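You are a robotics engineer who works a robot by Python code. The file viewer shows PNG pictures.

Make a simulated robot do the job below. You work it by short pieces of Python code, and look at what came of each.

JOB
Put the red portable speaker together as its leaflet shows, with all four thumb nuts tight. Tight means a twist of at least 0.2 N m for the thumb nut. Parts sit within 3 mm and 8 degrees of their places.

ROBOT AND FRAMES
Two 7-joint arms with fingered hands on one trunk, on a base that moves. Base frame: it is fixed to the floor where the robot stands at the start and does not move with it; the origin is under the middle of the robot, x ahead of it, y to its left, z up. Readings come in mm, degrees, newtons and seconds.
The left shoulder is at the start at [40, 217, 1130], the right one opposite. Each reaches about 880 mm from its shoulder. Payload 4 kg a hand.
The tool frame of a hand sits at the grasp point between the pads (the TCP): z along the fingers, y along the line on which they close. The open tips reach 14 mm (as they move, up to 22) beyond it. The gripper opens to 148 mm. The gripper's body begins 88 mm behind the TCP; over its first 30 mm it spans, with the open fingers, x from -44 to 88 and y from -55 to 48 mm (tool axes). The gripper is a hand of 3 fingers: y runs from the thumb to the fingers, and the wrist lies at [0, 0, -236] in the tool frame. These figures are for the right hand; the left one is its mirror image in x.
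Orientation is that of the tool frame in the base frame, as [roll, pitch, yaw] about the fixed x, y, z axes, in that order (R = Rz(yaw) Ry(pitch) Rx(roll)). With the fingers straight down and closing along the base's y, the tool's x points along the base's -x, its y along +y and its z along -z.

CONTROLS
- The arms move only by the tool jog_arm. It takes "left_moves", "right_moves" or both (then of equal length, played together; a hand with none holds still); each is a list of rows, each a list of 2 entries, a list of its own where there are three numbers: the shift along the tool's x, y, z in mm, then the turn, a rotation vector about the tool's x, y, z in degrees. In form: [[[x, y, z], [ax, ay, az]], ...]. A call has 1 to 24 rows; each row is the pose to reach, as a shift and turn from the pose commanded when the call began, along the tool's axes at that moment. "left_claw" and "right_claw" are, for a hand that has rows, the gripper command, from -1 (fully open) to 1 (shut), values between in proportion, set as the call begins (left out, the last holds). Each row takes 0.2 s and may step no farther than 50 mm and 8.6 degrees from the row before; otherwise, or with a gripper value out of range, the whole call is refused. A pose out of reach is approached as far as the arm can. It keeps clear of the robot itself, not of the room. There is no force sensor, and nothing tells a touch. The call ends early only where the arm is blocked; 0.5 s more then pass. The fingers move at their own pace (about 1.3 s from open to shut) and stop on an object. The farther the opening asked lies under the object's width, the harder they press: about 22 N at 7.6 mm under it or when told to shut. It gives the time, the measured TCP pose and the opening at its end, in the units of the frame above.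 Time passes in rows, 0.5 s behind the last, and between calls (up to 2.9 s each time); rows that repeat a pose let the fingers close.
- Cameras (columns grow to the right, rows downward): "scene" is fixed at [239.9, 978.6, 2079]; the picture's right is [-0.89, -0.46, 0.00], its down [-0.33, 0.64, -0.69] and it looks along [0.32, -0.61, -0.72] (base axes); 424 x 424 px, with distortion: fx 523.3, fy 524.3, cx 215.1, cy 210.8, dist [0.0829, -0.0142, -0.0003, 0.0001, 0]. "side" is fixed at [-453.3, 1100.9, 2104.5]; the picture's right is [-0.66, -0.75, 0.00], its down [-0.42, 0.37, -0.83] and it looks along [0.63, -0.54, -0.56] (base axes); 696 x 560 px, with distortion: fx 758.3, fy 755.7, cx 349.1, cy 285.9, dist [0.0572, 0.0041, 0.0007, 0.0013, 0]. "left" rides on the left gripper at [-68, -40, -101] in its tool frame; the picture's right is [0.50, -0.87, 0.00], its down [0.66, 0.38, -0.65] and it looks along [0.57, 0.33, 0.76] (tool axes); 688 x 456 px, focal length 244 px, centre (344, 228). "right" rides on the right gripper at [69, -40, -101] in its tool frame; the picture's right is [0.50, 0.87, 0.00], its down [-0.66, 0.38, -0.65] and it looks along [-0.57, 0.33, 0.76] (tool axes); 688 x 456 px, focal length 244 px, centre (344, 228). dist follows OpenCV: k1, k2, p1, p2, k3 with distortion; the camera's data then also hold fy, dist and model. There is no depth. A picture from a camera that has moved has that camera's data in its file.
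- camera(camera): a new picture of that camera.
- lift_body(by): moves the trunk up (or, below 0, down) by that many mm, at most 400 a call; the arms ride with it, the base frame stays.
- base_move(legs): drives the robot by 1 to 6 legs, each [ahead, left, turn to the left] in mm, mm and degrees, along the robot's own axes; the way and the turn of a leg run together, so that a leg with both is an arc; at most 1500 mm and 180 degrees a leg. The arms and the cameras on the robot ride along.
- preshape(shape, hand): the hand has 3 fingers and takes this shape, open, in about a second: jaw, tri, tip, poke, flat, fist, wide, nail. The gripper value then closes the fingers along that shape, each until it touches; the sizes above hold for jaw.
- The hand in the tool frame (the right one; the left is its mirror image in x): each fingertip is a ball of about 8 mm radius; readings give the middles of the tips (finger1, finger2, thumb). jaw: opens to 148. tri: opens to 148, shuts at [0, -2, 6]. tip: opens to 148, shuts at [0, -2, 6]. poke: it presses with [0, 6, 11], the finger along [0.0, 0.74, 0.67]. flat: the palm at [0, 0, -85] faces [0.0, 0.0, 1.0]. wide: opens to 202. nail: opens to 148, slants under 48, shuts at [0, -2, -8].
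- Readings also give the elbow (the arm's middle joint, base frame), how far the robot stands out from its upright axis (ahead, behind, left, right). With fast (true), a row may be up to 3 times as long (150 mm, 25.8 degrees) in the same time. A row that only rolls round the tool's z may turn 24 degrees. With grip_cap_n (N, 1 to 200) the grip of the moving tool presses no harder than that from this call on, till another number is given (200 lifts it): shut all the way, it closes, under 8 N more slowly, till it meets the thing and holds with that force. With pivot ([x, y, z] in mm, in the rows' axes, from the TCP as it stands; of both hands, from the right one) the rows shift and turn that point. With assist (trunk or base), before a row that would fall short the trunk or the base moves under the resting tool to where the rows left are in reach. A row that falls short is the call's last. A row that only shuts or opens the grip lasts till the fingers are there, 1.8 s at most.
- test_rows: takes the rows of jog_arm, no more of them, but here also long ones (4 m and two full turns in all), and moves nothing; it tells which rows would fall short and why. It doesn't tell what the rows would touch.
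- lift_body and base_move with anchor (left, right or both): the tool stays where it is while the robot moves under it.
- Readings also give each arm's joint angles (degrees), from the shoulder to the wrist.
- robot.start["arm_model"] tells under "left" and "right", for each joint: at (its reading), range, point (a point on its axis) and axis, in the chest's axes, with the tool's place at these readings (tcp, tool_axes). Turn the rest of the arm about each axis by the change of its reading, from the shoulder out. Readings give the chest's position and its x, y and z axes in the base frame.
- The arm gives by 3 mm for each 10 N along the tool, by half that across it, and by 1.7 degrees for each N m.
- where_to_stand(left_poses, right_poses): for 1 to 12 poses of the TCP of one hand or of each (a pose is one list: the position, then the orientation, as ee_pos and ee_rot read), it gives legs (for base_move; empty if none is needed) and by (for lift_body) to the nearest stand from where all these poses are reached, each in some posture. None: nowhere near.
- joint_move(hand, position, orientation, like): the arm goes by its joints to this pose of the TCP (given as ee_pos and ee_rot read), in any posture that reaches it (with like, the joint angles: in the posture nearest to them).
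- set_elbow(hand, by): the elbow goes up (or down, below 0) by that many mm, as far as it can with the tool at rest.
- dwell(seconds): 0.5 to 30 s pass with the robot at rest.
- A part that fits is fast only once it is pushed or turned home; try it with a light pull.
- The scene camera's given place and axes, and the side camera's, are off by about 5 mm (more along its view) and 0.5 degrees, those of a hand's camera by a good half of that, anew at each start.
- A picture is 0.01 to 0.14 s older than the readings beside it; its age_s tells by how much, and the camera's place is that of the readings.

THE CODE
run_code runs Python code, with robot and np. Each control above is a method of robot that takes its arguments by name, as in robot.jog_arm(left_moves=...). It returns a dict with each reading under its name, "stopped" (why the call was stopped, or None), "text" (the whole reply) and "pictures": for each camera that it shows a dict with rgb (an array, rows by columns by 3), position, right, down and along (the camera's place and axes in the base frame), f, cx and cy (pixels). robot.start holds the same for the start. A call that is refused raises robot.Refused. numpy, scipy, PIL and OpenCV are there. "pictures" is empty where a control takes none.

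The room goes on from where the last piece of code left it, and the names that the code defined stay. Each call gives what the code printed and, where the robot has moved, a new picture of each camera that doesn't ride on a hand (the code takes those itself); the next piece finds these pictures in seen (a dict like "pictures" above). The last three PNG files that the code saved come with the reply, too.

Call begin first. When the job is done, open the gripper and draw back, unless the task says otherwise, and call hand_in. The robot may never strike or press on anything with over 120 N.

Request:
begin()

```text
The code runs in /workdir/runs/start0.
clock: 0.0
left_ee_pos: [478.9, 40.0, 1145.0]
left_ee_rot: [180.0, -0.1, -180.0]
left_opening: 147.8
left_shape: jaw
left_fingertips: [[-72.0, 40.6, 6.2], [71.3, 40.4, 6.4], [0.5, -82.4, 5.9]]
left_joint angles: [123.0, 15.0, -94.6, 80.7, -101.7, 122.8, -65.6]
left_elbow: [344.8, 279.2, 1325.1]
right_ee_pos: [394.6, -342.4, 1149.1]
right_ee_rot: [180.0, 0.1, 179.9]
right_opening: 148.0
right_shape: jaw
right_fingertips: [[71.1, 41.3, 5.6], [-70.1, 40.7, 5.3], [0.7, -81.7, 6.4]]
right_joint angles: [-11.9, 141.4, 20.0, 103.2, -70.1, 96.6, 84.8]
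right_elbow: [126.8, -436.7, 1409.9]
trunk travel left (down, up): [-300.0, 206.0]
robot x, y, heading: [-2.0, -1.4, -0.1]
stands out: [574.0, 276.0, 348.0, 517.0]
chest position: [4.1, -1.1, 1128.1]
chest axes: [[1.0, 0.0, -0.0039], [0.0, 1.0, 0.0012], [0.0039, -0.0012, 1.0]]
at 0 s; pictures: scene, side
```

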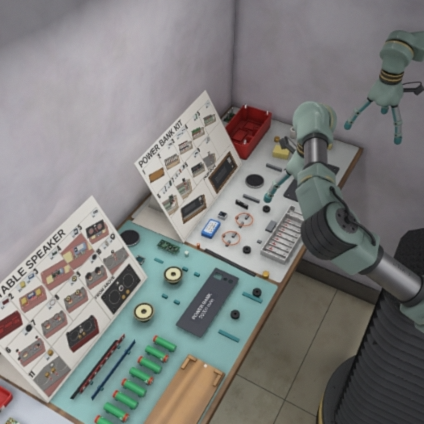

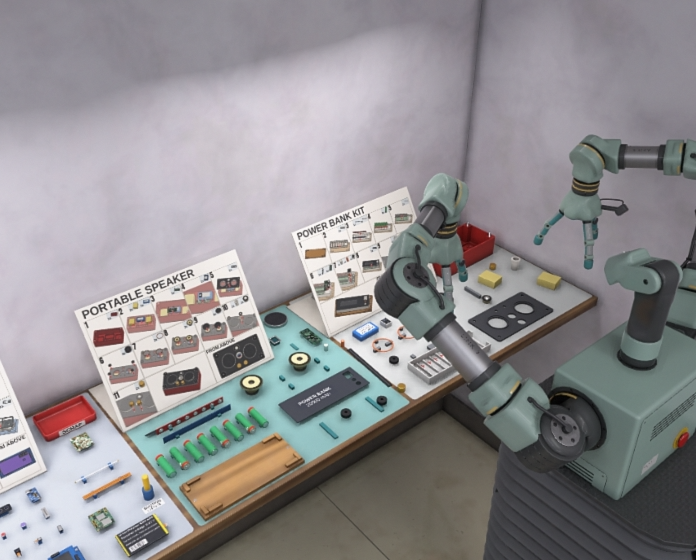

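```python
from PIL import Image
import cv2, json
print(robot.start.keys())
print(robot.start['arm_model'])
def save(p,name,scale=1):
    im=Image.fromarray(p['rgb'])
    if scale!=1: im=im.resize((int(im.width*scale),int(im.height*scale)),Image.LANCZOS)
    im.save(name)
r=robot.camera(camera='left'); print(r['text']); L=r['pictures']['left']; save(L,'l.png',2)
r=robot.camera(camera='right'); R=r['pictures']['right']; save(R,'r.png',2)
print({k:v for k,v in R.items() if k!='rgb'})
save(robot.start['pictures']['side'],'side.png',2.5)
```

```text
dict_keys(['stopped', 'text', 'clock', 'left_ee_pos', 'left_ee_rot', 'left_opening', 'left_shape', 'left_fingertips', 'left_joint angles', 'left_elbow', 'right_ee_pos', 'right_ee_rot', 'right_opening', 'right_shape', 'right_fingertips', 'right_joint angles', 'right_elbow', 'trunk travel left (down, up)', 'robot x, y, heading', 'stands out', 'chest position', 'chest axes', 'pictures', 'arm_model'])
{'left': {'at': [123.05, 15.0, -94.63, 80.69, -101.71, 122.77, -65.63], 'range': [[-66.0, 170.0], [-23.0, 147.0], [-147.0, 147.0], [2.0, 144.0], [-164.0, 164.0], [-164.0, 164.0], [-172.0, 172.0]], 'point': [[35.6, 147.7, 0.8], [35.6, 217.9, 0.7], [124.1, 246.3, 58.7], [338.4, 283.7, 196.4], [395.5, 215.3, 226.0], [468.6, 43.8, 256.1], [469.0, 43.7, 201.1]], 'axis': [[0.0, -1.0, 0.0012], [-0.5486, 0.001, 0.8361], [-0.8076, -0.2594, -0.5296], [0.5294, 0.077, -0.8449], [-0.3871, 0.9081, -0.1598], [0.3535, 0.7897, 0.5014], [-0.0069, 0.0015, 1.0]], 'slides': [False, False, False, False, False, False, False], 'tcp': [470.2, 43.4, 20.5], 'tool_axes': [[-1.0, -0.0005, -0.0069], [-0.0004, 1.0, -0.0015], [0.0069, -0.0015, -1.0]]}, 'right': {'at': [-11.9, 141.44, 20.01, 103.21, -70.06, 96.57, 84.82], 'range': [[-66.0, 170.0], [-23.0, 147.0], [-147.0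, 147.0], [2.0, 144.0], [-164.0, 164.0], [-164.0, 164.0], [-172.0, 172.0]], 'point': [[35.6, -145.1, 1.1], [35.6, -215.2, 1.2], [52.9, -283.4, 85.2], [122.3, -434.5, 281.7], [213.7, -415.1, 290.3], [384.1, -339.0, 260.6], [384.5, -339.1, 205.6]], 'axis': [[0.0, -1.0, 0.0012], [-0.9793, 0.0002, 0.2024], [0.1583, -0.6224, 0.7665], [-0.2165, 0.7355, 0.642], [0.9017, 0.4028, -0.1573], [0.0824, 0.8621, -0.4999], [0.008, -0.0005, -1.0]], 'slides': [False, False, False, False, False, False, False], 'tcp': [386.0, -339.1, 24.9], 'tool_axes': [[-1.0, 0.0002, -0.008], [0.0002, 1.0, -0.0005], [0.008, -0.0005, -1.0]]}}
taken
{'position': array([ 327.2, -380.9, 1250.3]), 'right': array([-4.994e-01,  8.663e-01,  2.000e-04]), 'down': array([0.655 , 0.3775, 0.6545]), 'along': array([ 0.5669,  0.327 , -0.756 ]), 'f': 243.5, 'cx': 344.0, 'cy': 228.0, 'age_s': 0.036}
at 0 s; pictures: l.png, r.png, side.png
```

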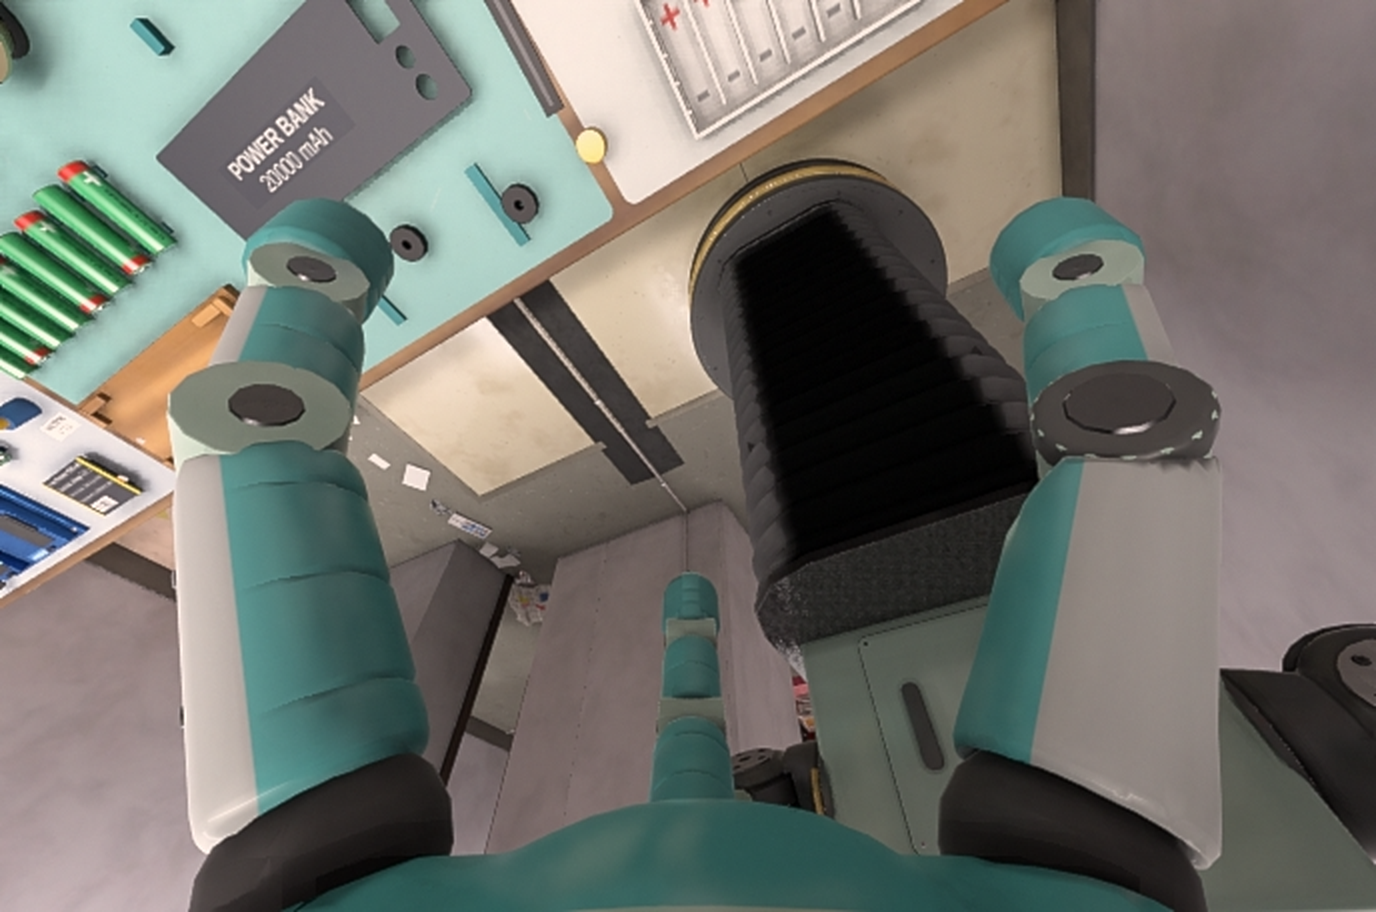

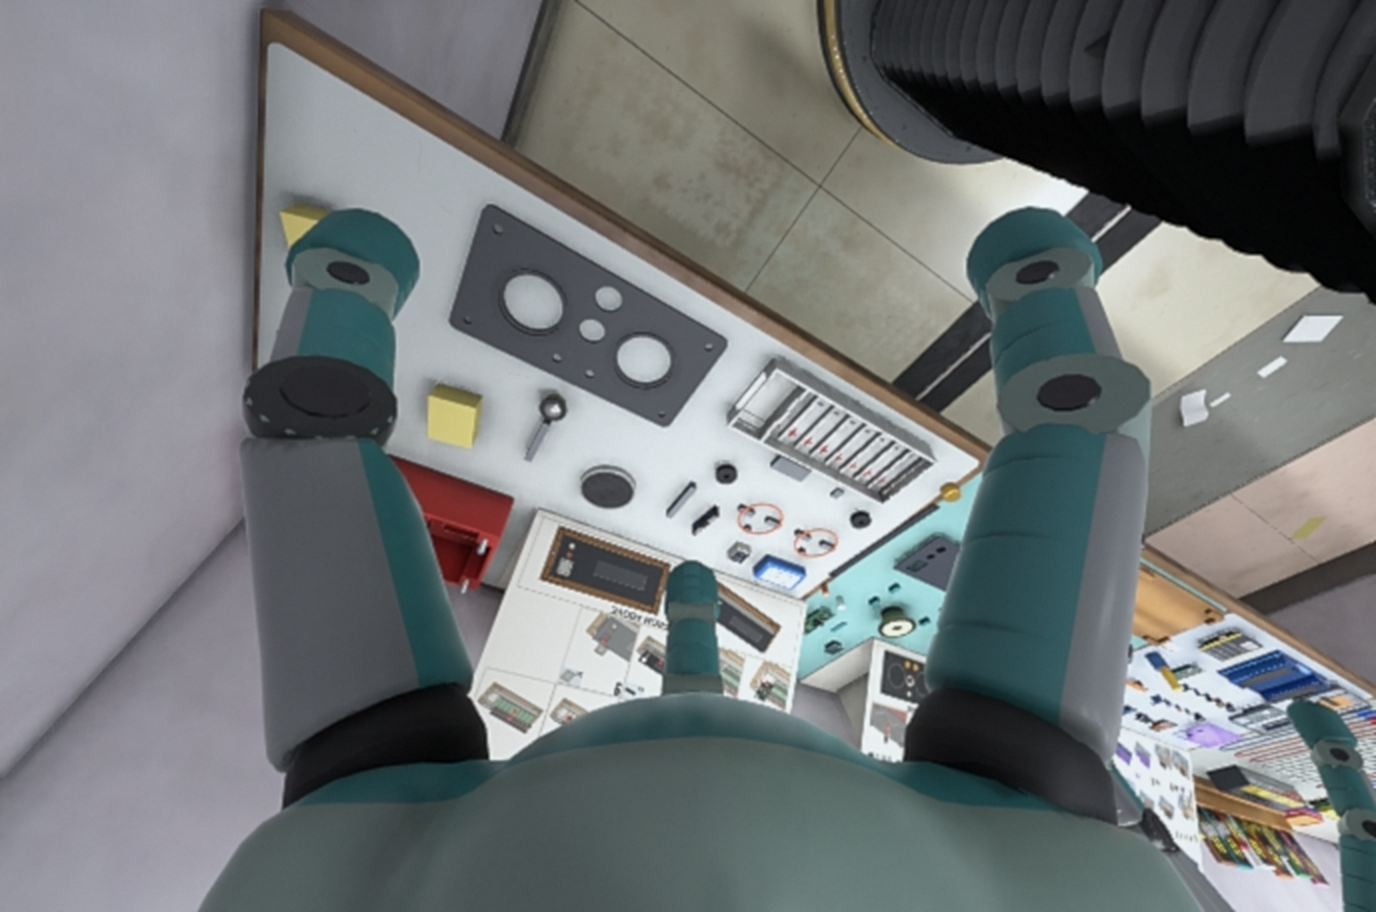

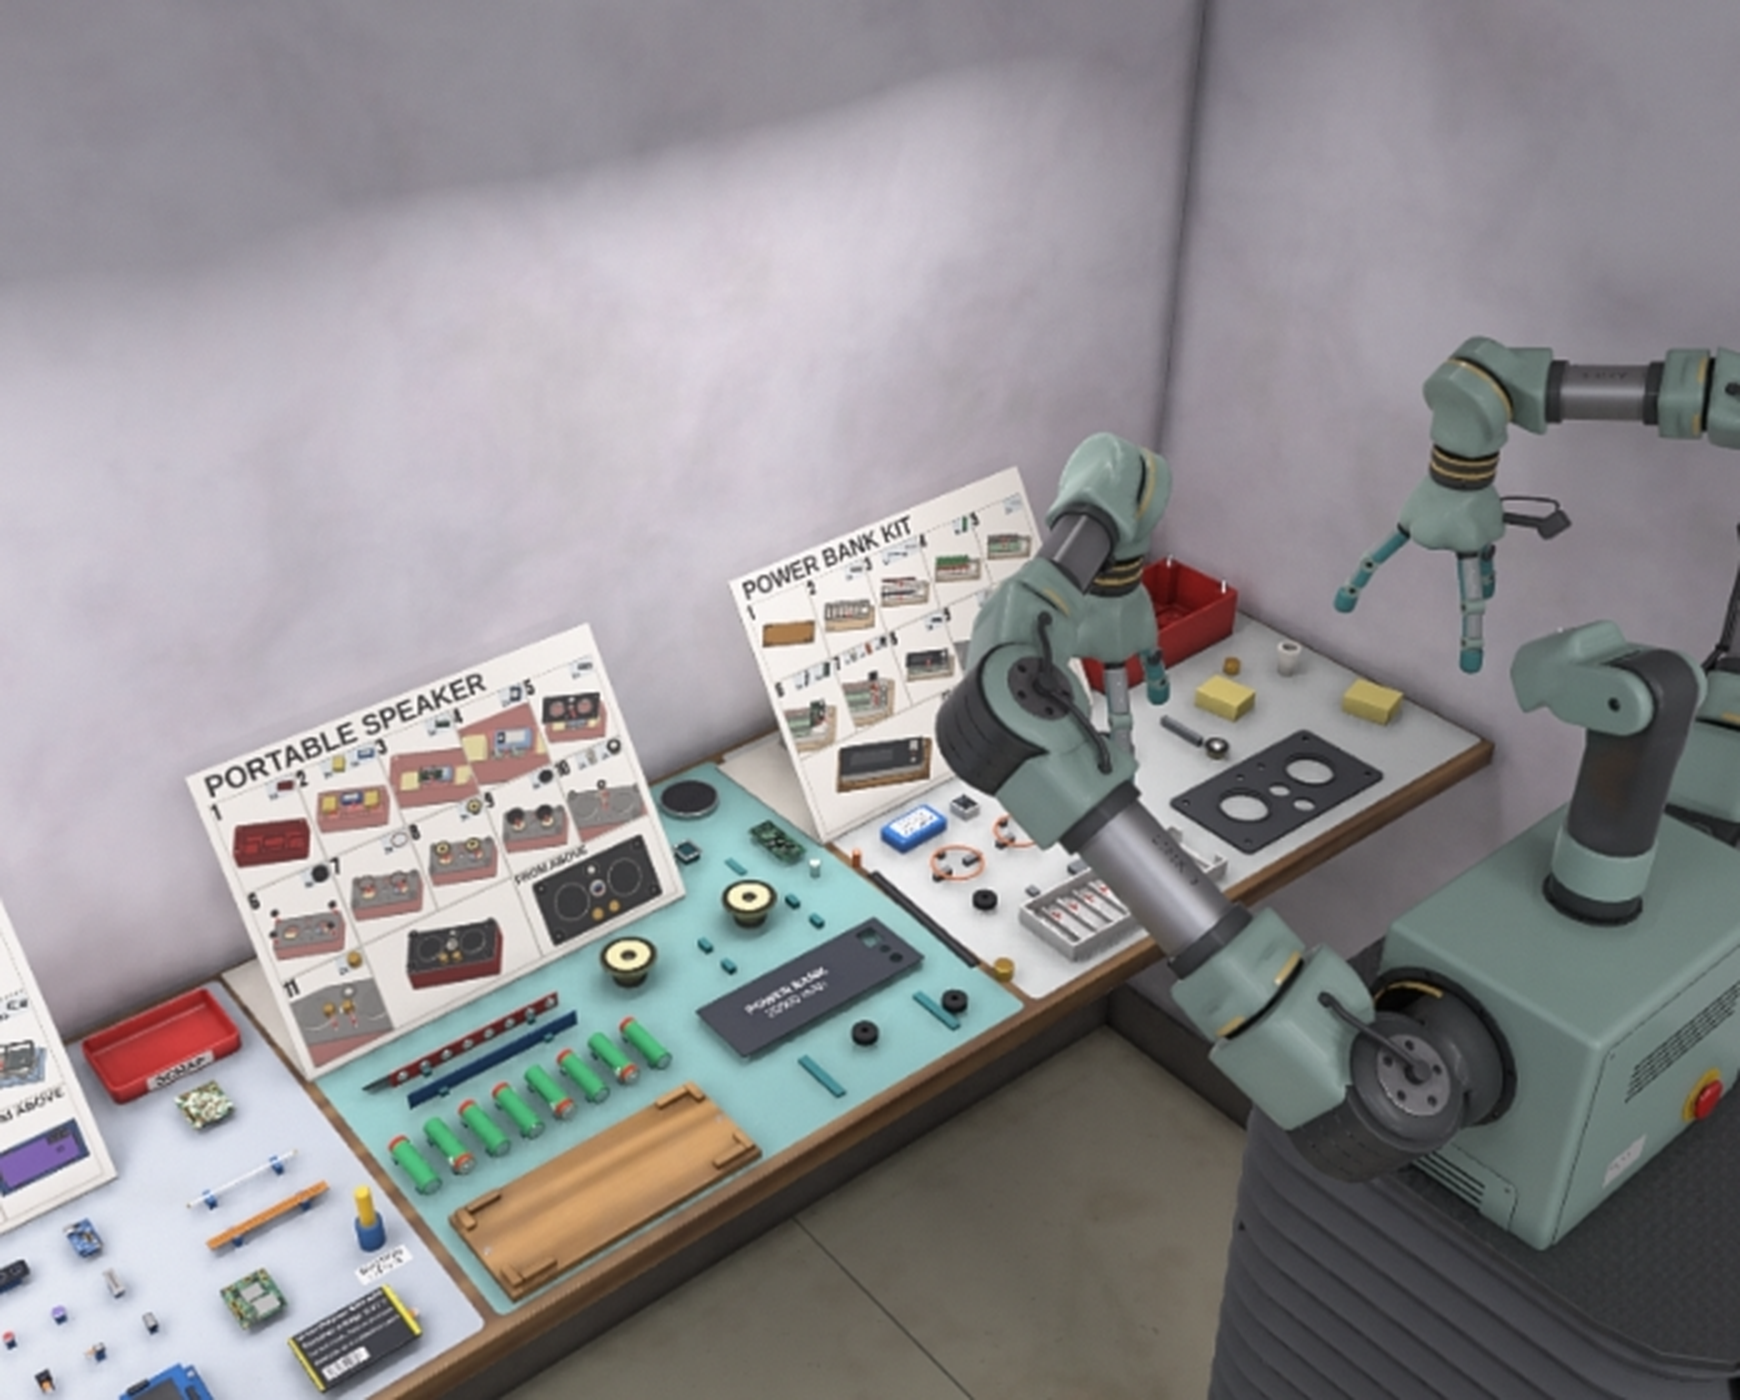

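```python
from scipy.spatial.transform import Rotation as Rot
from PIL import ImageDraw
print({k:v for k,v in robot.start['pictures']['side'].items() if k!='rgb'})
print({k:v for k,v in robot.start['pictures']['scene'].items() if k!='rgb'})
def Kof(p):
    return np.array([[p['f'],0,p['cx']],[0,p.get('fy',p['f']),p['cy']],[0,0,1.]])
def Rof(p): return np.array([p['right'],p['down'],p['along']],float).T
def ray(p,u,v):
    if p.get('dist') is not None:
        xy=cv2.undistortPoints(np.array([[[u,v]]],float),Kof(p),np.array(p['dist'],float))[0,0]
    else: xy=np.array([(u-p['cx'])/p['f'],(v-p['cy'])/p['f']])
    d=Rof(p)@np.array([xy[0],xy[1],1]); return np.array(p['position'],float),d/np.linalg.norm(d)
def onz(p,u,v,z):
    o,d=ray(p,u,v); return o+d*(z-o[2])/d[2]
def tri(obs):
    A=np.zeros((3,3));b=np.zeros(3);rs=[]
    for p,u,v in obs:
        o,d=ray(p,u,v);M=np.eye(3)-np.outer(d,d);A+=M;b+=M@o;rs.append((o,M))
    x=np.linalg.solve(A,b)
    return x,[round(float(np.linalg.norm(M@(x-o))),2) for o,M in rs]
def proj(p,X):
    X=np.asarray(X,float); c=(X-np.array(p['position']))@Rof(p)
    x=c[...,0]/c[...,2];y=c[...,1]/c[...,2]
    if p.get('dist') is not None:
        k1,k2,p1,p2,k3=p['dist'];r2=x*x+y*y;k=1+k1*r2+k2*r2**2+k3*r2**3
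        x,y=x*k+2*p1*x*y+p2*(r2+2*x*x),y*k+p1*(r2+2*y*y)+2*p2*x*y
    u=p['f']*x+p['cx'];v=p.get('fy',p['f'])*y+p['cy']
    bad=c[...,2]<=1
    return np.stack([np.where(bad,-1e4,u),np.where(bad,-1e4,v)],-1)
S=robot.start['pictures']['side'];C=robot.start['pictures']['scene']
np.set_printoptions(precision=1,suppress=True)
for n,a,b in [('TR',(588,624),(93,196)),('BR',(683,897),(148,279)),('BL',(308,1078),(45,403)),('drv1',(629,958),(144,311)),('drv2',(749,899),(173,274)),('knob',(1003,968),(266,274)),('nut',(955,999),(257,292))]:
    print(n,tri([(S,a[0]/2.5,a[1]/2.5),(C,*b)]))
print(tri([(S,1003/2.5,964/2.5),(L,591/2,146/2),(R,950/2,492/2)]))
print(tri([(S,955/2.5,997/2.5),(L,519/2,203/2)]))
```

```text
{'position': array([-453.3, 1100.9, 2104.5]), 'right': array([-0.6564, -0.7544,  0.    ]), 'down': array([-0.4219,  0.3671, -0.829 ]), 'along': array([ 0.6254, -0.5442, -0.5593]), 'f': 758.3, 'cx': 349.1, 'cy': 285.9, 'fy': 755.7, 'dist': array([0.0572, 0.0041, 0.0007, 0.0013, 0.    ]), 'model': 'radial', 'age_s': 0.028}
{'position': array([ 239.9,  978.6, 2079. ]), 'right': array([-0.8867, -0.4623,  0.    ]), 'down': array([-0.3341,  0.6409, -0.6911]), 'along': array([ 0.3195, -0.6128, -0.7227]), 'f': 523.3, 'cx': 215.1, 'cy': 210.8, 'fy': 524.3, 'dist': array([ 0.0829, -0.0142, -0.0003,  0.0001,  0.    ]), 'model': 'radial', 'age_s': 0.037}
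TR (array([ 991.2,  236.6, 1093.3]), [6.87, 6.87])
BR (array([837.2, 248.7, 834.1]), [7.77, 7.77])
BL (array([857. , 667.4, 833.2]), [10.57, 10.57])
drv1 (array([781.1, 354.3, 849.1]), [6.94, 6.94])
drv2 (array([775.8, 208.2, 847.7]), [7.46, 7.46])
knob (array([538.6,  72.5, 833.1]), [6.97, 6.97])
nut (array([535.1, 142.8, 835.2]), [8.41, 8.41])
(array([526.6,  83. , 854.9]), [4.53, 6.92, 5.37])
(array([525.5, 150.7, 858.9]), [4.97, 4.97])
at 0 s; pictures: none, as the robot has not moved
```

```python
ST={'r':robot.start}
def upd(r):
    ST['r']=r
    if r.get('stopped'): print('STOPPED:',r['stopped'])
    return r
def RM(rpy): return Rot.from_euler('xyz',rpy,degrees=True).as_matrix()
def RPY(R): return Rot.from_matrix(R).as_euler('xyz',degrees=True)
def pose(h):
    r=ST['r']; return np.array(r[h+'_ee_pos'],float),RM(r[h+'_ee_rot'])
def Rz(a): return Rot.from_euler('z',a,degrees=True).as_matrix()
def Rx(a): return Rot.from_euler('x',a,degrees=True).as_matrix()
def Ry(a): return Rot.from_euler('y',a,degrees=True).as_matrix()
DOWN=np.diag([-1.,1,-1])
def down(yaw): return Rz(yaw)@DOWN
CAMT={}
for h,p in (('left',L),('right',R)):
    t,Rt=pose(h); CAMT[h]=(Rt.T@(p['position']-t),Rt.T@Rof(p))
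print(CAMT)
def rows_to(h,P,Rg,step=40,ang=8,frm=None):
    p0,R0=frm if frm is not None else pose(h)
    d=R0.T@(np.array(P,float)-p0); rv=np.degrees(Rot.from_matrix(R0.T@Rg).as_rotvec())
    n=int(max(1,np.ceil(np.linalg.norm(d)/step),np.ceil(np.linalg.norm(rv)/ang)))
    return [[(d*k/n).tolist(),(rv*k/n).tolist()] for k in range(1,n+1)]
def look_pose(h,cam,tgt,up,pix=(344,130)):
    cam=np.array(cam,float);a=np.array(tgt,float)-cam;a/=np.linalg.norm(a)
    r=np.cross(a,up);r/=np.linalg.norm(r);d=np.cross(a,r);W=np.array([r,d,a]).T
    ac=np.array([(pix[0]-344)/243.5,(pix[1]-228)/243.5,1]);ac/=np.linalg.norm(ac)
    rc=np.cross(ac,[0,-1,0]);rc/=np.linalg.norm(rc);dc=np.cross(ac,rc);Cc=np.array([rc,dc,ac]).T
    Rc=W@Cc.T; Rt=Rc@CAMT[h][1].T
    return cam-Rt@CAMT[h][0],Rt
for up in ([0,0,1],[0,1,0],[0,-1,0],[0,0,-1],[0,1,1],[0,-1,1]):
    P,Rg=look_pose('left',(715,455,1090),(915,455,965),up)
    print(up,P,RPY(Rg),Rg[:,2],P-236*Rg[:,2])
    print(robot.where_to_stand(left_poses=[[*P,*RPY(Rg)]])['text'])
```

```text
{'left': (array([ -68.9,  -38.4, -100.2]), array([[ 0.5,  0.7,  0.6],
       [-0.9,  0.4,  0.3],
       [ 0. , -0.7,  0.8]])), 'right': (array([  67.2,  -38.6, -101.3]), array([[ 0.5, -0.7, -0.6],
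       [ 0.9,  0.4,  0.3],
       [-0. , -0.7,  0.8]]))}
[0, 0, 1] [794.7 453.6 990.4] [-115.    57.5 -111.5] [ 1.  -0.  -0.2] [ 564.8  454.  1044. ]
legs: [[75.0, 0.0, 0.0]]
by: 0.0
[0, 1, 0] [ 817.8  412.8 1027.4] [-121.4  -16.   -58.5] [ 0.8  0.3 -0.5] [ 628.2  336.4 1145.4]
legs: [[75.0, 75.0, 0.0]]
by: 0.0
[0, -1, 0] [ 816.3  497.2 1025. ] [127.8  34.9  92. ] [ 0.8 -0.3 -0.5] [ 627.2  573.6 1143.7]
legs: [[150.0, 75.0, 0.0]]
by: 0.0
[0, 0, -1] [ 839.4  456.4 1062. ] [157.9 -33.2  36.7] [ 0.6  0.  -0.8] [ 690.5  456.  1245.1]
legs: [[225.0, 0.0, 0.0]]
by: 0.0
[0, 1, 1] [ 803.2  421.9 1004. ] [-109.6   15.9  -80.5] [ 0.9  0.2 -0.3] [ 587.5  363.9 1080.2]
legs: [[75.0, 0.0, 0.0]]
by: 0.0
[0, -1, 1] [ 802.   486.3 1002.2] [146.6  67.1 129.2] [ 0.9 -0.2 -0.3] [ 586.6  544.8 1078.9]
legs: [[150.0, 0.0, 0.0]]
by: 0.0
at 0 s; pictures: scene, side
```

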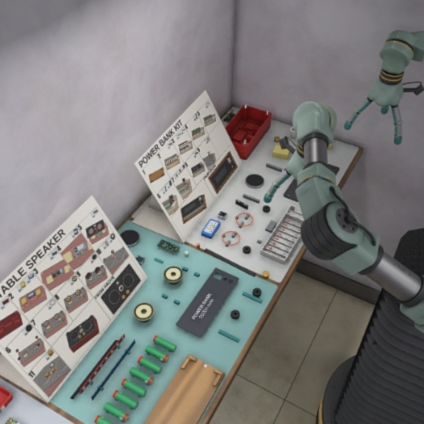

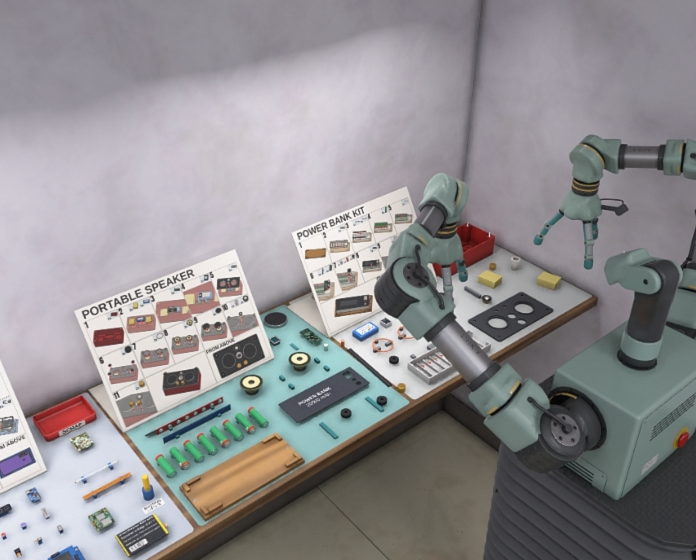

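```python
for u,v in [(265,10),(985,452),(255,520)]: print(onz(R,u/2,v/2,840))
for u,v in [(360,390),(1000,10)]: print(onz(L,u/2,v/2,840))
r=upd(robot.base_move(legs=[[120,150,0]])); print(r['text'])
P,Rg=look_pose('left',(715,455,1090),(915,455,965),[0,1,1])
rows=rows_to('left',P,Rg); print(len(rows)); print(robot.test_rows(left_moves=rows)['text'])
```

```text
[ 448.5 -614.3  840. ]
[465.7  78.4 840. ]
[ 998.8 -621.9  840. ]
[480.5 414.3 840. ]
[ 462.2 -169.5  840. ]
clock: 2.5
left_ee_pos: [597.4, 186.4, 1145.2]
left_ee_rot: [179.9, -0.1, -180.0]
left_opening: 147.8
left_shape: jaw
left_fingertips: [[-72.0, 40.6, 6.2], [71.3, 40.4, 6.4], [0.5, -82.4, 5.9]]
left_joint angles: [123.1, 14.9, -94.7, 80.6, -101.7, 122.9, -65.8]
left_elbow: [462.5, 428.5, 1323.7]
right_ee_pos: [512.1, -195.1, 1149.4]
right_ee_rot: [179.9, 0.1, 179.9]
right_opening: 148.0
right_shape: jaw
right_fingertips: [[71.1, 41.3, 5.6], [-70.1, 40.7, 5.3], [0.7, -81.7, 6.4]]
right_joint angles: [-11.9, 141.4, 20.0, 103.2, -70.0, 96.6, 84.7]
right_elbow: [248.4, -286.9, 1410.5]
trunk travel left (down, up): [-300.0, 206.0]
robot x, y, heading: [119.3, 147.1, -0.1]
stands out: [573.0, 276.0, 347.0, 518.0]
chest position: [123.6, 144.8, 1129.4]
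chest axes: [[1.0, -0.0004, -0.0034], [0.0004, 1.0, 0.0017], [0.0034, -0.0017, 1.0]]
14
left hand would fall short: row 12, 13, 14 (row 12: joint 3, 5 at its end (1 is at the shoulder); short by 9.0 mm and 3.0 degrees; another posture of the arm reaches the last pose; with assist the robot looks for a place from which the rows are in reach)
left fingertips at the last pose, as now bent (base frame): [[781.0, 500.0, 986.0], [804.0, 366.0, 947.0], [839.0, 409.0, 1078.0]]
at 2 s; pictures: scene, side
```

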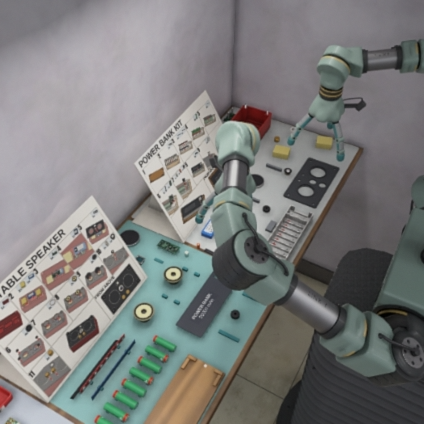

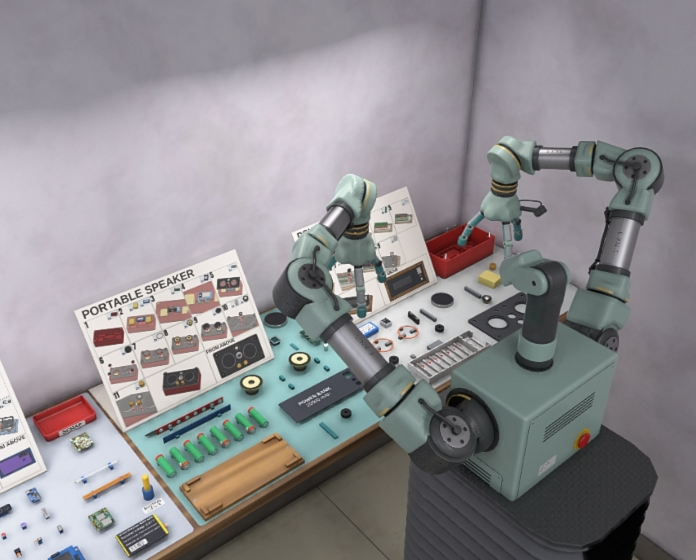

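```python
from scipy.optimize import least_squares
AM=robot.start['arm_model']
def chest():
    r=ST['r'];return np.array(r['chest position'],float),np.array(r['chest axes'],float).T
def fk(h,q,ch=None,pts=False):
    m=AM[h];Rr=np.eye(3);t=np.zeros(3);ps=[]
    for i in range(7):
        a=np.array(m['axis'][i]);a=a/np.linalg.norm(a);p=np.array(m['point'][i])
        ps.append(Rr@p+t)
        Ri=Rot.from_rotvec(a*np.radians(q[i]-m['at'][i])).as_matrix()
        t=Rr@(p-Ri@p)+t;Rr=Rr@Ri
    cp,cR=ch if ch is not None else chest()
    P=cR@(Rr@np.array(m['tcp'])+t)+cp;Rt=cR@Rr@np.array(m['tool_axes']).T
    if pts: return P,Rt,[cR@p+cp for p in ps]
    return P,Rt
def ik(h,P,Rg,q0,ch=None,w=0.02,mar=4):
    rg=np.array(AM[h]['range']);lo=rg[:,0]+mar;hi=rg[:,1]-mar;mid=(lo+hi)/2;half=(hi-lo)/2
    def f(q):
        p,Rt=fk(h,q,ch)
        return np.r_[p-P,3*np.degrees(Rot.from_matrix(Rt.T@Rg).as_rotvec()),w*50*((q-mid)/half)**3]
    s=least_squares(f,np.clip(q0,lo+.1,hi-.1),bounds=(lo,hi),max_nfev=60)
    return s.x,np.linalg.norm(s.fun[:6])
def iks(h,P,Rg,n=12,ch=None,seed=0):
    rng=np.random.default_rng(seed);rg=np.array(AM[h]['range']);out=[]
    for k in range(n):
        q0=np.array(ST['r'][h+'_joint angles']) if k==0 else rg[:,0]+(rg[:,1]-rg[:,0])*rng.uniform(.1,.9,7)
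        q,e=ik(h,P,Rg,q0,ch)
        if e<3 and not any(np.abs(q-o[0]).max()<15 for o in out):
            mg=np.minimum(q-rg[:,0],rg[:,1]-q).min()
            out.append((q,round(mg),fk(h,q,ch,True)[2][3]))
    return sorted(out,key=lambda o:-o[1])
for h in('left','right'):
    p,Rt=fk(h,ST['r'][h+'_joint angles']);print(p,RPY(Rt),pose(h)[0])
import time;t0=time.time()
for o in iks('left',P,Rg): print(o)
print(time.time()-t0)
for h,pp in (('left',[650,300,900]),('right',[650,0,900])):
  for yaw in (0,90,180,-90):
    print(h,yaw)
    for o in iks(h,np.array(pp),down(yaw)): print('  ',o)
```

```text
[ 593.6  187.8 1148.5] [179.9   0.1 179.9] [ 597.4  186.4 1145.2]
[ 509.4 -194.4 1152.3] [ 179.8    0.2 -180. ] [ 512.1 -195.1 1149.4]
(array([  44. ,   23.6,  -25.8,  108.2,   25.5,  -98.4, -127.5]), 36, array([415.2, 496.6, 904.8]))
(array([ 65.5,  41.9, -64.3, 108.2,  36.9, -97.4, -94.8]), 36, array([ 428.7,  586.4, 1022.3]))
(array([ 41.2,  16.8, -17.4, 108.2, 142.6,  97.1, -16.6]), 21, array([412.9, 459.4, 884.1]))
0.8049297332763672
left 0
   (array([  99. ,   30.5, -103.5,   91.8, -111.9,   97.1,  -59.7]), 43, array([ 485.9,  522.7, 1175.5]))
   (array([  77.4,   29.2,  -68.7,   91.8,  128.1, -132.9, -161.9]), 10, array([ 486.3,  516.3, 1068.7]))
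left 90
   (array([  99. ,   30.5, -103.4,   91.8, -112. ,   97.2,   30.2]), 44, array([ 485.9,  522.8, 1175.2]))
left 180
   (array([  97.4,   30.8, -100.8,   91.8, -114.4,   99.6,  119.4]), 46, array([ 486.2,  524.2, 1167.2]))
   (array([  91.6,   31.3,  -91.6,   91.8,  126.1, -108.3,    5.2]), 38, array([ 486.9,  526.8, 1139. ]))
left -90
   (array([  92.6,   31.3,  -93.2,   91.8,  126.1, -106.8,   94.4]), 38, array([ 486.8,  526.6, 1143.8]))
   (array([ 102.4,   29.7, -108.9,   91.8, -106.8,   92.1, -148.3]), 24, array([ 485.2,  518.5, 1192. ]))
right 0
   (array([  97.4,   29.7, -100.8,   91.5, -114.3,   99.6,  120.1]), 46, array([ 488.7, -226.1, 1167.3]))
   (array([  91.7,   30.3,  -91.7,   91.4,  126.1, -108.3,    5.8]), 38, array([ 489.4, -228.8, 1138.9]))
right 90
   (array([  99.1,   29.4, -103.5,   91.4, -111.7,   97.1,   30.9]), 44, array([ 488.5, -224.5, 1175.6]))
right 180
   (array([  99.1,   29.4, -103.6,   91.4, -111.7,   97. ,  -59. ]), 43, array([ 488.5, -224.3, 1175.8]))
   (array([  77.8,   28.2,  -69.3,   91.4,  128. , -132.6, -161.5]), 11, array([ 488.9, -218.4, 1069.6]))
right -90
   (array([  92.7,   30.2,  -93.3,   91.4,  126.2, -106.8,   95. ]), 38, array([ 489.4, -228.5, 1144. ]))
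   (array([ 102.3,   28.6, -108.8,   91.5, -106.7,   92.1, -147.6]), 24, array([ 487.7, -220.4, 1192. ]))
at 2 s; pictures: none, as the robot has not moved
```

```python
def jm(h,P,Rg,like=None):
    kw=dict(hand=h,position=list(map(float,P)),orientation=list(map(float,RPY(Rg))))
    if like is not None: kw['like']=list(map(float,like))
    return upd(robot.joint_move(**kw))
def jog(h,rows,claw=None,**kw):
    a={h+'_moves':rows}
    if claw is not None: a[h+'_claw']=float(claw)
    return upd(robot.jog_arm(**a,**kw))
def goto(h,P,Rg=None,step=40,ang=8,claw=None,fix=0,**kw):
    P=np.array(P,float)
    if Rg is None: Rg=pose(h)[1]
    for it in range(6):
        rows=rows_to(h,P,Rg,step,ang)
        r=jog(h,rows[:24],claw,**kw)
        if len(rows)<=24 or r['stopped']: break
    for k in range(fix):
        if r['stopped']: break
        r=jog(h,rows_to(h,P,Rg,step,ang),**kw)
    p,Rt=pose(h);e=p-P;ea=np.degrees(Rot.from_matrix(Rt.T@Rg).magnitude())
    if np.linalg.norm(e)>2.5 or ea>1.5: print('goto err',e,round(ea,1))
    return r
PICS={}
def snap(h,name=None,scale=2):
    r=robot.camera(camera=h);p=r['pictures'][h]
    if h in('left','right'): p['tool']=pose(h)
    if name: PICS[name]=p; save(p,name+'.png',scale)
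    return p
P0=np.array([640,420,1130.])
sol=iks('left',P0,Rg);print(sol)
```

```text
[]
at 2 s; pictures: none, as the robot has not moved
```

```python
for P0 in ([700,420,1130],[720,450,1100],[740,430,1080],[700,480,1050]):
    print(P0,iks('left',np.array(P0,float),Rg))
```

```text
[700, 420, 1130] [(array([ 51.7,   2.6,  -2.1, 130.4, 108.3, 145.6, -72.2]), 14, array([464.3, 377.9, 927.8])), (array([  92.2,   50.5,  -76. ,  130.4,   71.7, -123.3,  -72.5]), 14, array([ 413.6,  626. , 1147.5])), (array([  76.8,   45.9,  -55.5,  130.4,   72.8, -133.7,  -78.8]), 14, array([ 428.2,  607.5, 1084.9])), (array([  52.9,   13.2,  -10.9,  130.4,   57.2, -150.7, -117.1]), 13, array([461.9, 440.6, 938.8]))]
[720, 450, 1100] [(array([ 47.2,  15.6,  -6.6, 127. , 129.2, 131.9, -48.5]), 17, array([438.4, 457.5, 912.6])), (array([  49.3,   25.5,  -15.7,  127. ,   52. , -131.7, -118.9]), 17, array([430.7, 512.6, 935. ])), (array([  85.7,   54.5,  -74.7,  127. ,   60.4, -111.5,  -81.6]), 17, array([ 395. ,  643.1, 1120.8]))]
[740, 430, 1080] [(array([ 45.2,  12.3,  -8.7, 123.3, 130.3, 123.5, -42.7]), 21, array([434.3, 436.1, 899.5])), (array([  48.2,   23.6,  -19.6,  123.3,   43.9, -124.8, -121. ]), 21, array([430.8, 499.9, 926. ])), (array([  83.2,   50.2,  -75.7,  123.3,   56.3, -111.1,  -80.8]), 21, array([ 414.8,  624.4, 1107.4]))]
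[700, 480, 1050] [(array([ 36.4,  16.6,   0.2, 131.1, 137.9, 121.5, -44.6]), 13, array([391.3, 466.9, 866.5])), (array([  40.3,   37.9,  -19. ,  131.1,   48.4, -118.5, -115.4]), 13, array([371.5, 579.4, 924.7])), (array([  72.9,   60.6,  -69.4,  131.1,   50.5, -105.8,  -84.4]), 13, array([ 357.6,  666.9, 1080.8])), (array([  46. ,  -18.6,   30.6,  131. ,   23.1, -112.6,  168. ]), 4, array([429.6, 260.5, 905. ]))]
at 2 s; pictures: none, as the robot has not moved
```

```python
r=jm('left',[720,450,1100],Rg,[85.7,54.5,-74.7,127,60.4,-111.5,-81.6]);print(r['text'])
p=snap('left','a1')
```

```text
clock: 9.5
left_ee_pos: [720.4, 449.3, 1099.0]
left_ee_rot: [-109.5, 15.7, -80.5]
left_opening: 147.8
left_shape: jaw
left_fingertips: [[-72.0, 40.6, 6.2], [71.3, 40.4, 6.4], [0.5, -82.4, 5.9]]
left_joint angles: [86.3, 54.6, -74.2, 127.7, 61.4, -112.5, -81.2]
left_elbow: [395.8, 644.3, 1118.8]
right_ee_pos: [513.2, -194.7, 1149.6]
right_ee_rot: [180.0, 0.1, 179.9]
right_opening: 148.0
right_shape: jaw
right_fingertips: [[71.1, 41.3, 5.6], [-70.1, 40.7, 5.3], [0.7, -81.7, 6.4]]
right_joint angles: [-11.8, 141.6, 20.0, 102.6, -70.0, 97.3, 84.1]
right_elbow: [246.1, -288.5, 1407.0]
trunk travel left (down, up): [-300.0, 206.0]
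robot x, y, heading: [119.3, 147.1, -0.1]
stands out: [648.0, 276.0, 567.0, 514.0]
chest position: [123.6, 146.5, 1125.8]
chest axes: [[1.0, -0.0003, -0.0036], [0.0003, 1.0, 0.0], [0.0036, 0.0, 1.0]]
at 9 s; pictures: scene, side, a1.png
```

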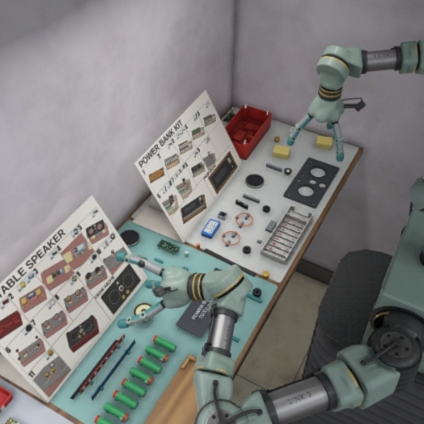

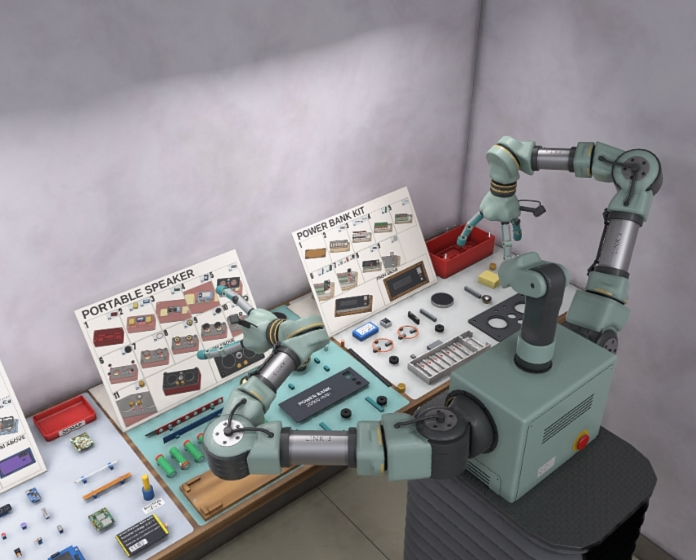

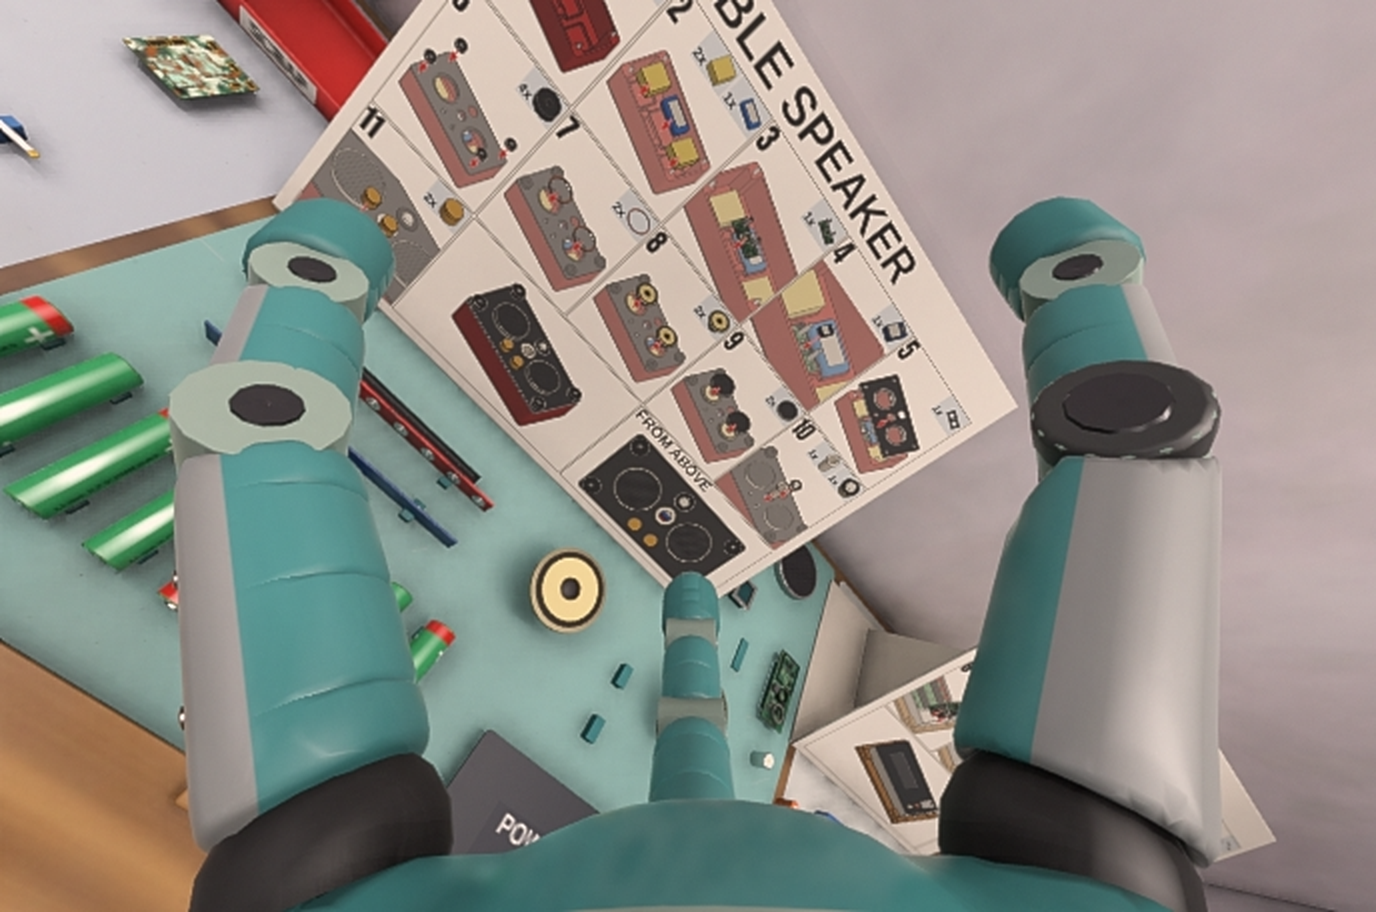

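```python
a=PICS['a1']
TR,e=tri([(a,1017/2,407/2),(S,588/2.5,624/2.5),(C,93,196)]);print(TR,e)
BL,e=tri([(a,272/2,203/2),(S,308/2.5,1078/2.5),(C,45,403)]);print(BL,e)
r=goto('left',[770,450,1020],Rg)
a2=snap('left','a2')
print(r['left_joint angles'])
```

```text
[ 980.8  248.1 1105.4] [5.84, 10.11, 4.93]
[836.1 675.2 855.8] [7.12, 11.02, 13.45]
goto err [-4.1 -0.2  0.9] 0.5
[77.5, 51.2, -78.4, 117.9, 44.3, -100.0, -84.3]
at 11 s; pictures: scene, side, a2.png
```

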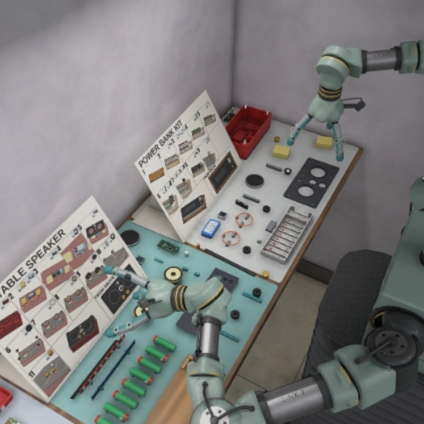

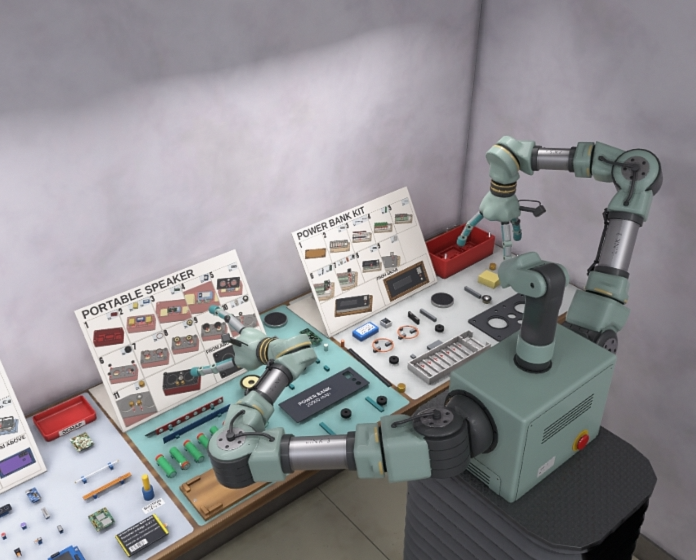

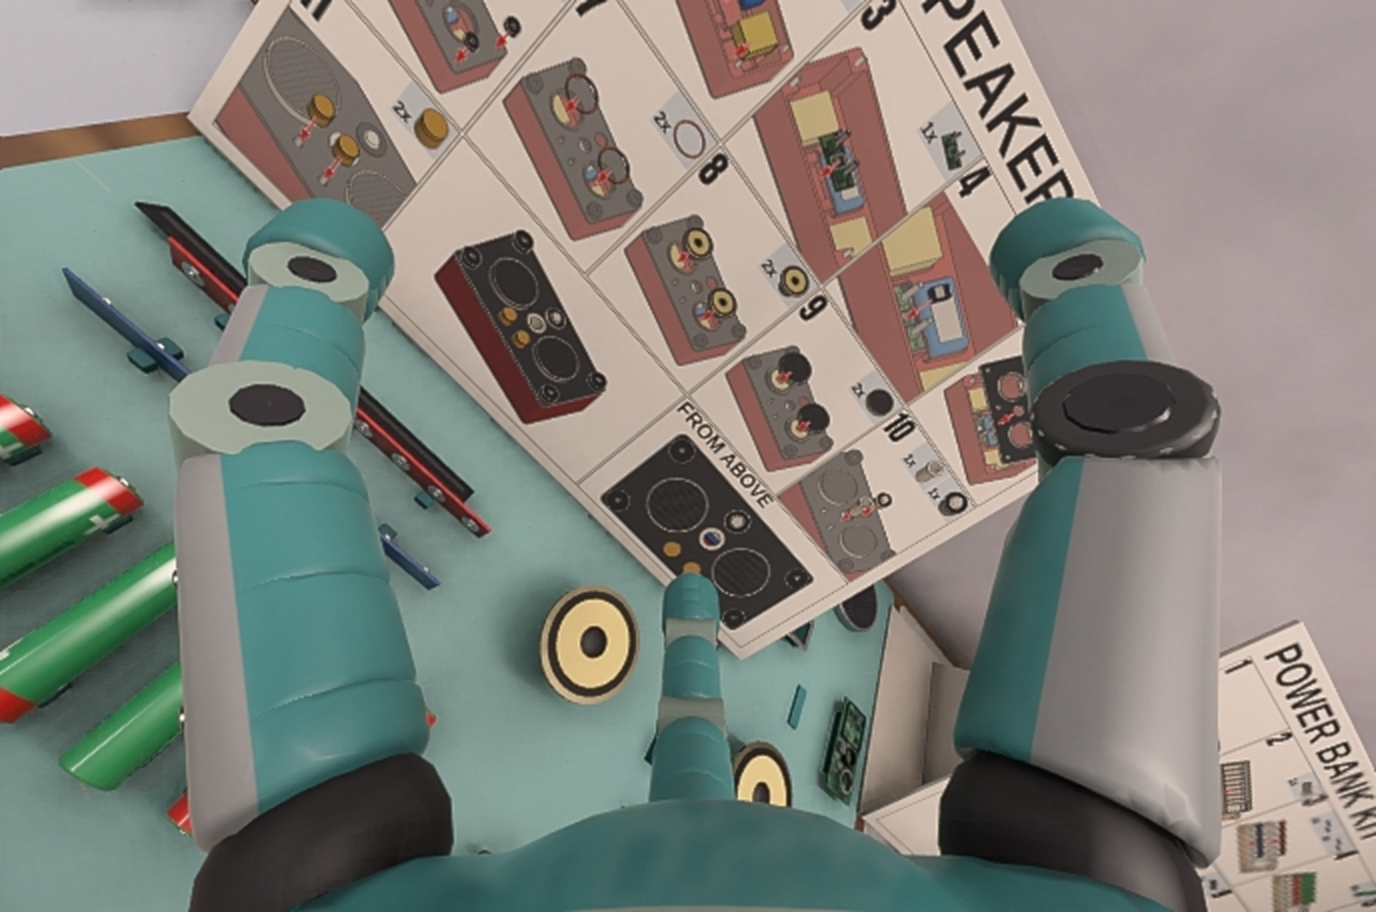

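```python
a1,a2=PICS['a1'],PICS['a2']
pts=[]
for x,y in [((272,203),(188,116)),((559,472),(577,484)),((641,402),(686,395)),((553,306),(585,273)),((743,321),(828,283)),((657,219),(722,143)),((717,320),(793,281)),((638,220),(688,138))]:
    X,e=tri([(a1,x[0]/2,x[1]/2),(a2,y[0]/2,y[1]/2)]);print(X,e);pts.append(X)
pts=np.array(pts+[TR]);c0=pts.mean(0);n=np.linalg.svd(pts-c0)[2][2];n*=np.sign(n[2]);print(c0,n*100,(pts-c0)@n)
def rectify(p,c,ex,ey,w,h,res):
    us=(np.arange(int(w/res))+.5)*res-w/2;vs=(np.arange(int(h/res))+.5)*res-h/2
    U,V=np.meshgrid(us,vs);X=np.array(c)+U[...,None]*np.array(ex)+V[...,None]*np.array(ey)
    m=proj(p,X).astype(np.float32)
    return cv2.remap(p['rgb'],m[...,0],m[...,1],cv2.INTER_CUBIC)
lex=np.cross([0,0,1],n);lex/=np.linalg.norm(lex);ley=np.cross(lex,n);ley*=-np.sign(ley[2]);print(lex,ley)
lc=np.array([905,462,980.]);lc-=n*((lc-c0)@n)
Image.fromarray(rectify(a1,lc,lex,ley,480,340,0.35)).save('o.png')
```

```text
[837.  683.6 841.1] [0.13, 0.13]
[796.3 440.1 914.3] [0.64, 0.64]
[872.8 430.4 932.7] [2.07, 2.07]
[880.4 514.6 926.8] [5.26, 5.26]
[ 923.3  427.4 1008.5] [1.78, 1.78]
[ 927.1  511.  1003.4] [3.04, 3.04]
[916.5 439.4 997.5] [1.61, 1.61]
[926.4 521.4 992. ] [0.72, 0.72]
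[895.6 468.4 969.1] [-66.1  21.4  71.9] [ -7.1  20.2 -19.2 -10.5   1.2  13.    0.4   7.5  -5.6]
[-0.3 -1.   0. ] [-0.7  0.2 -0.7]
at 11 s; pictures: o.png
```

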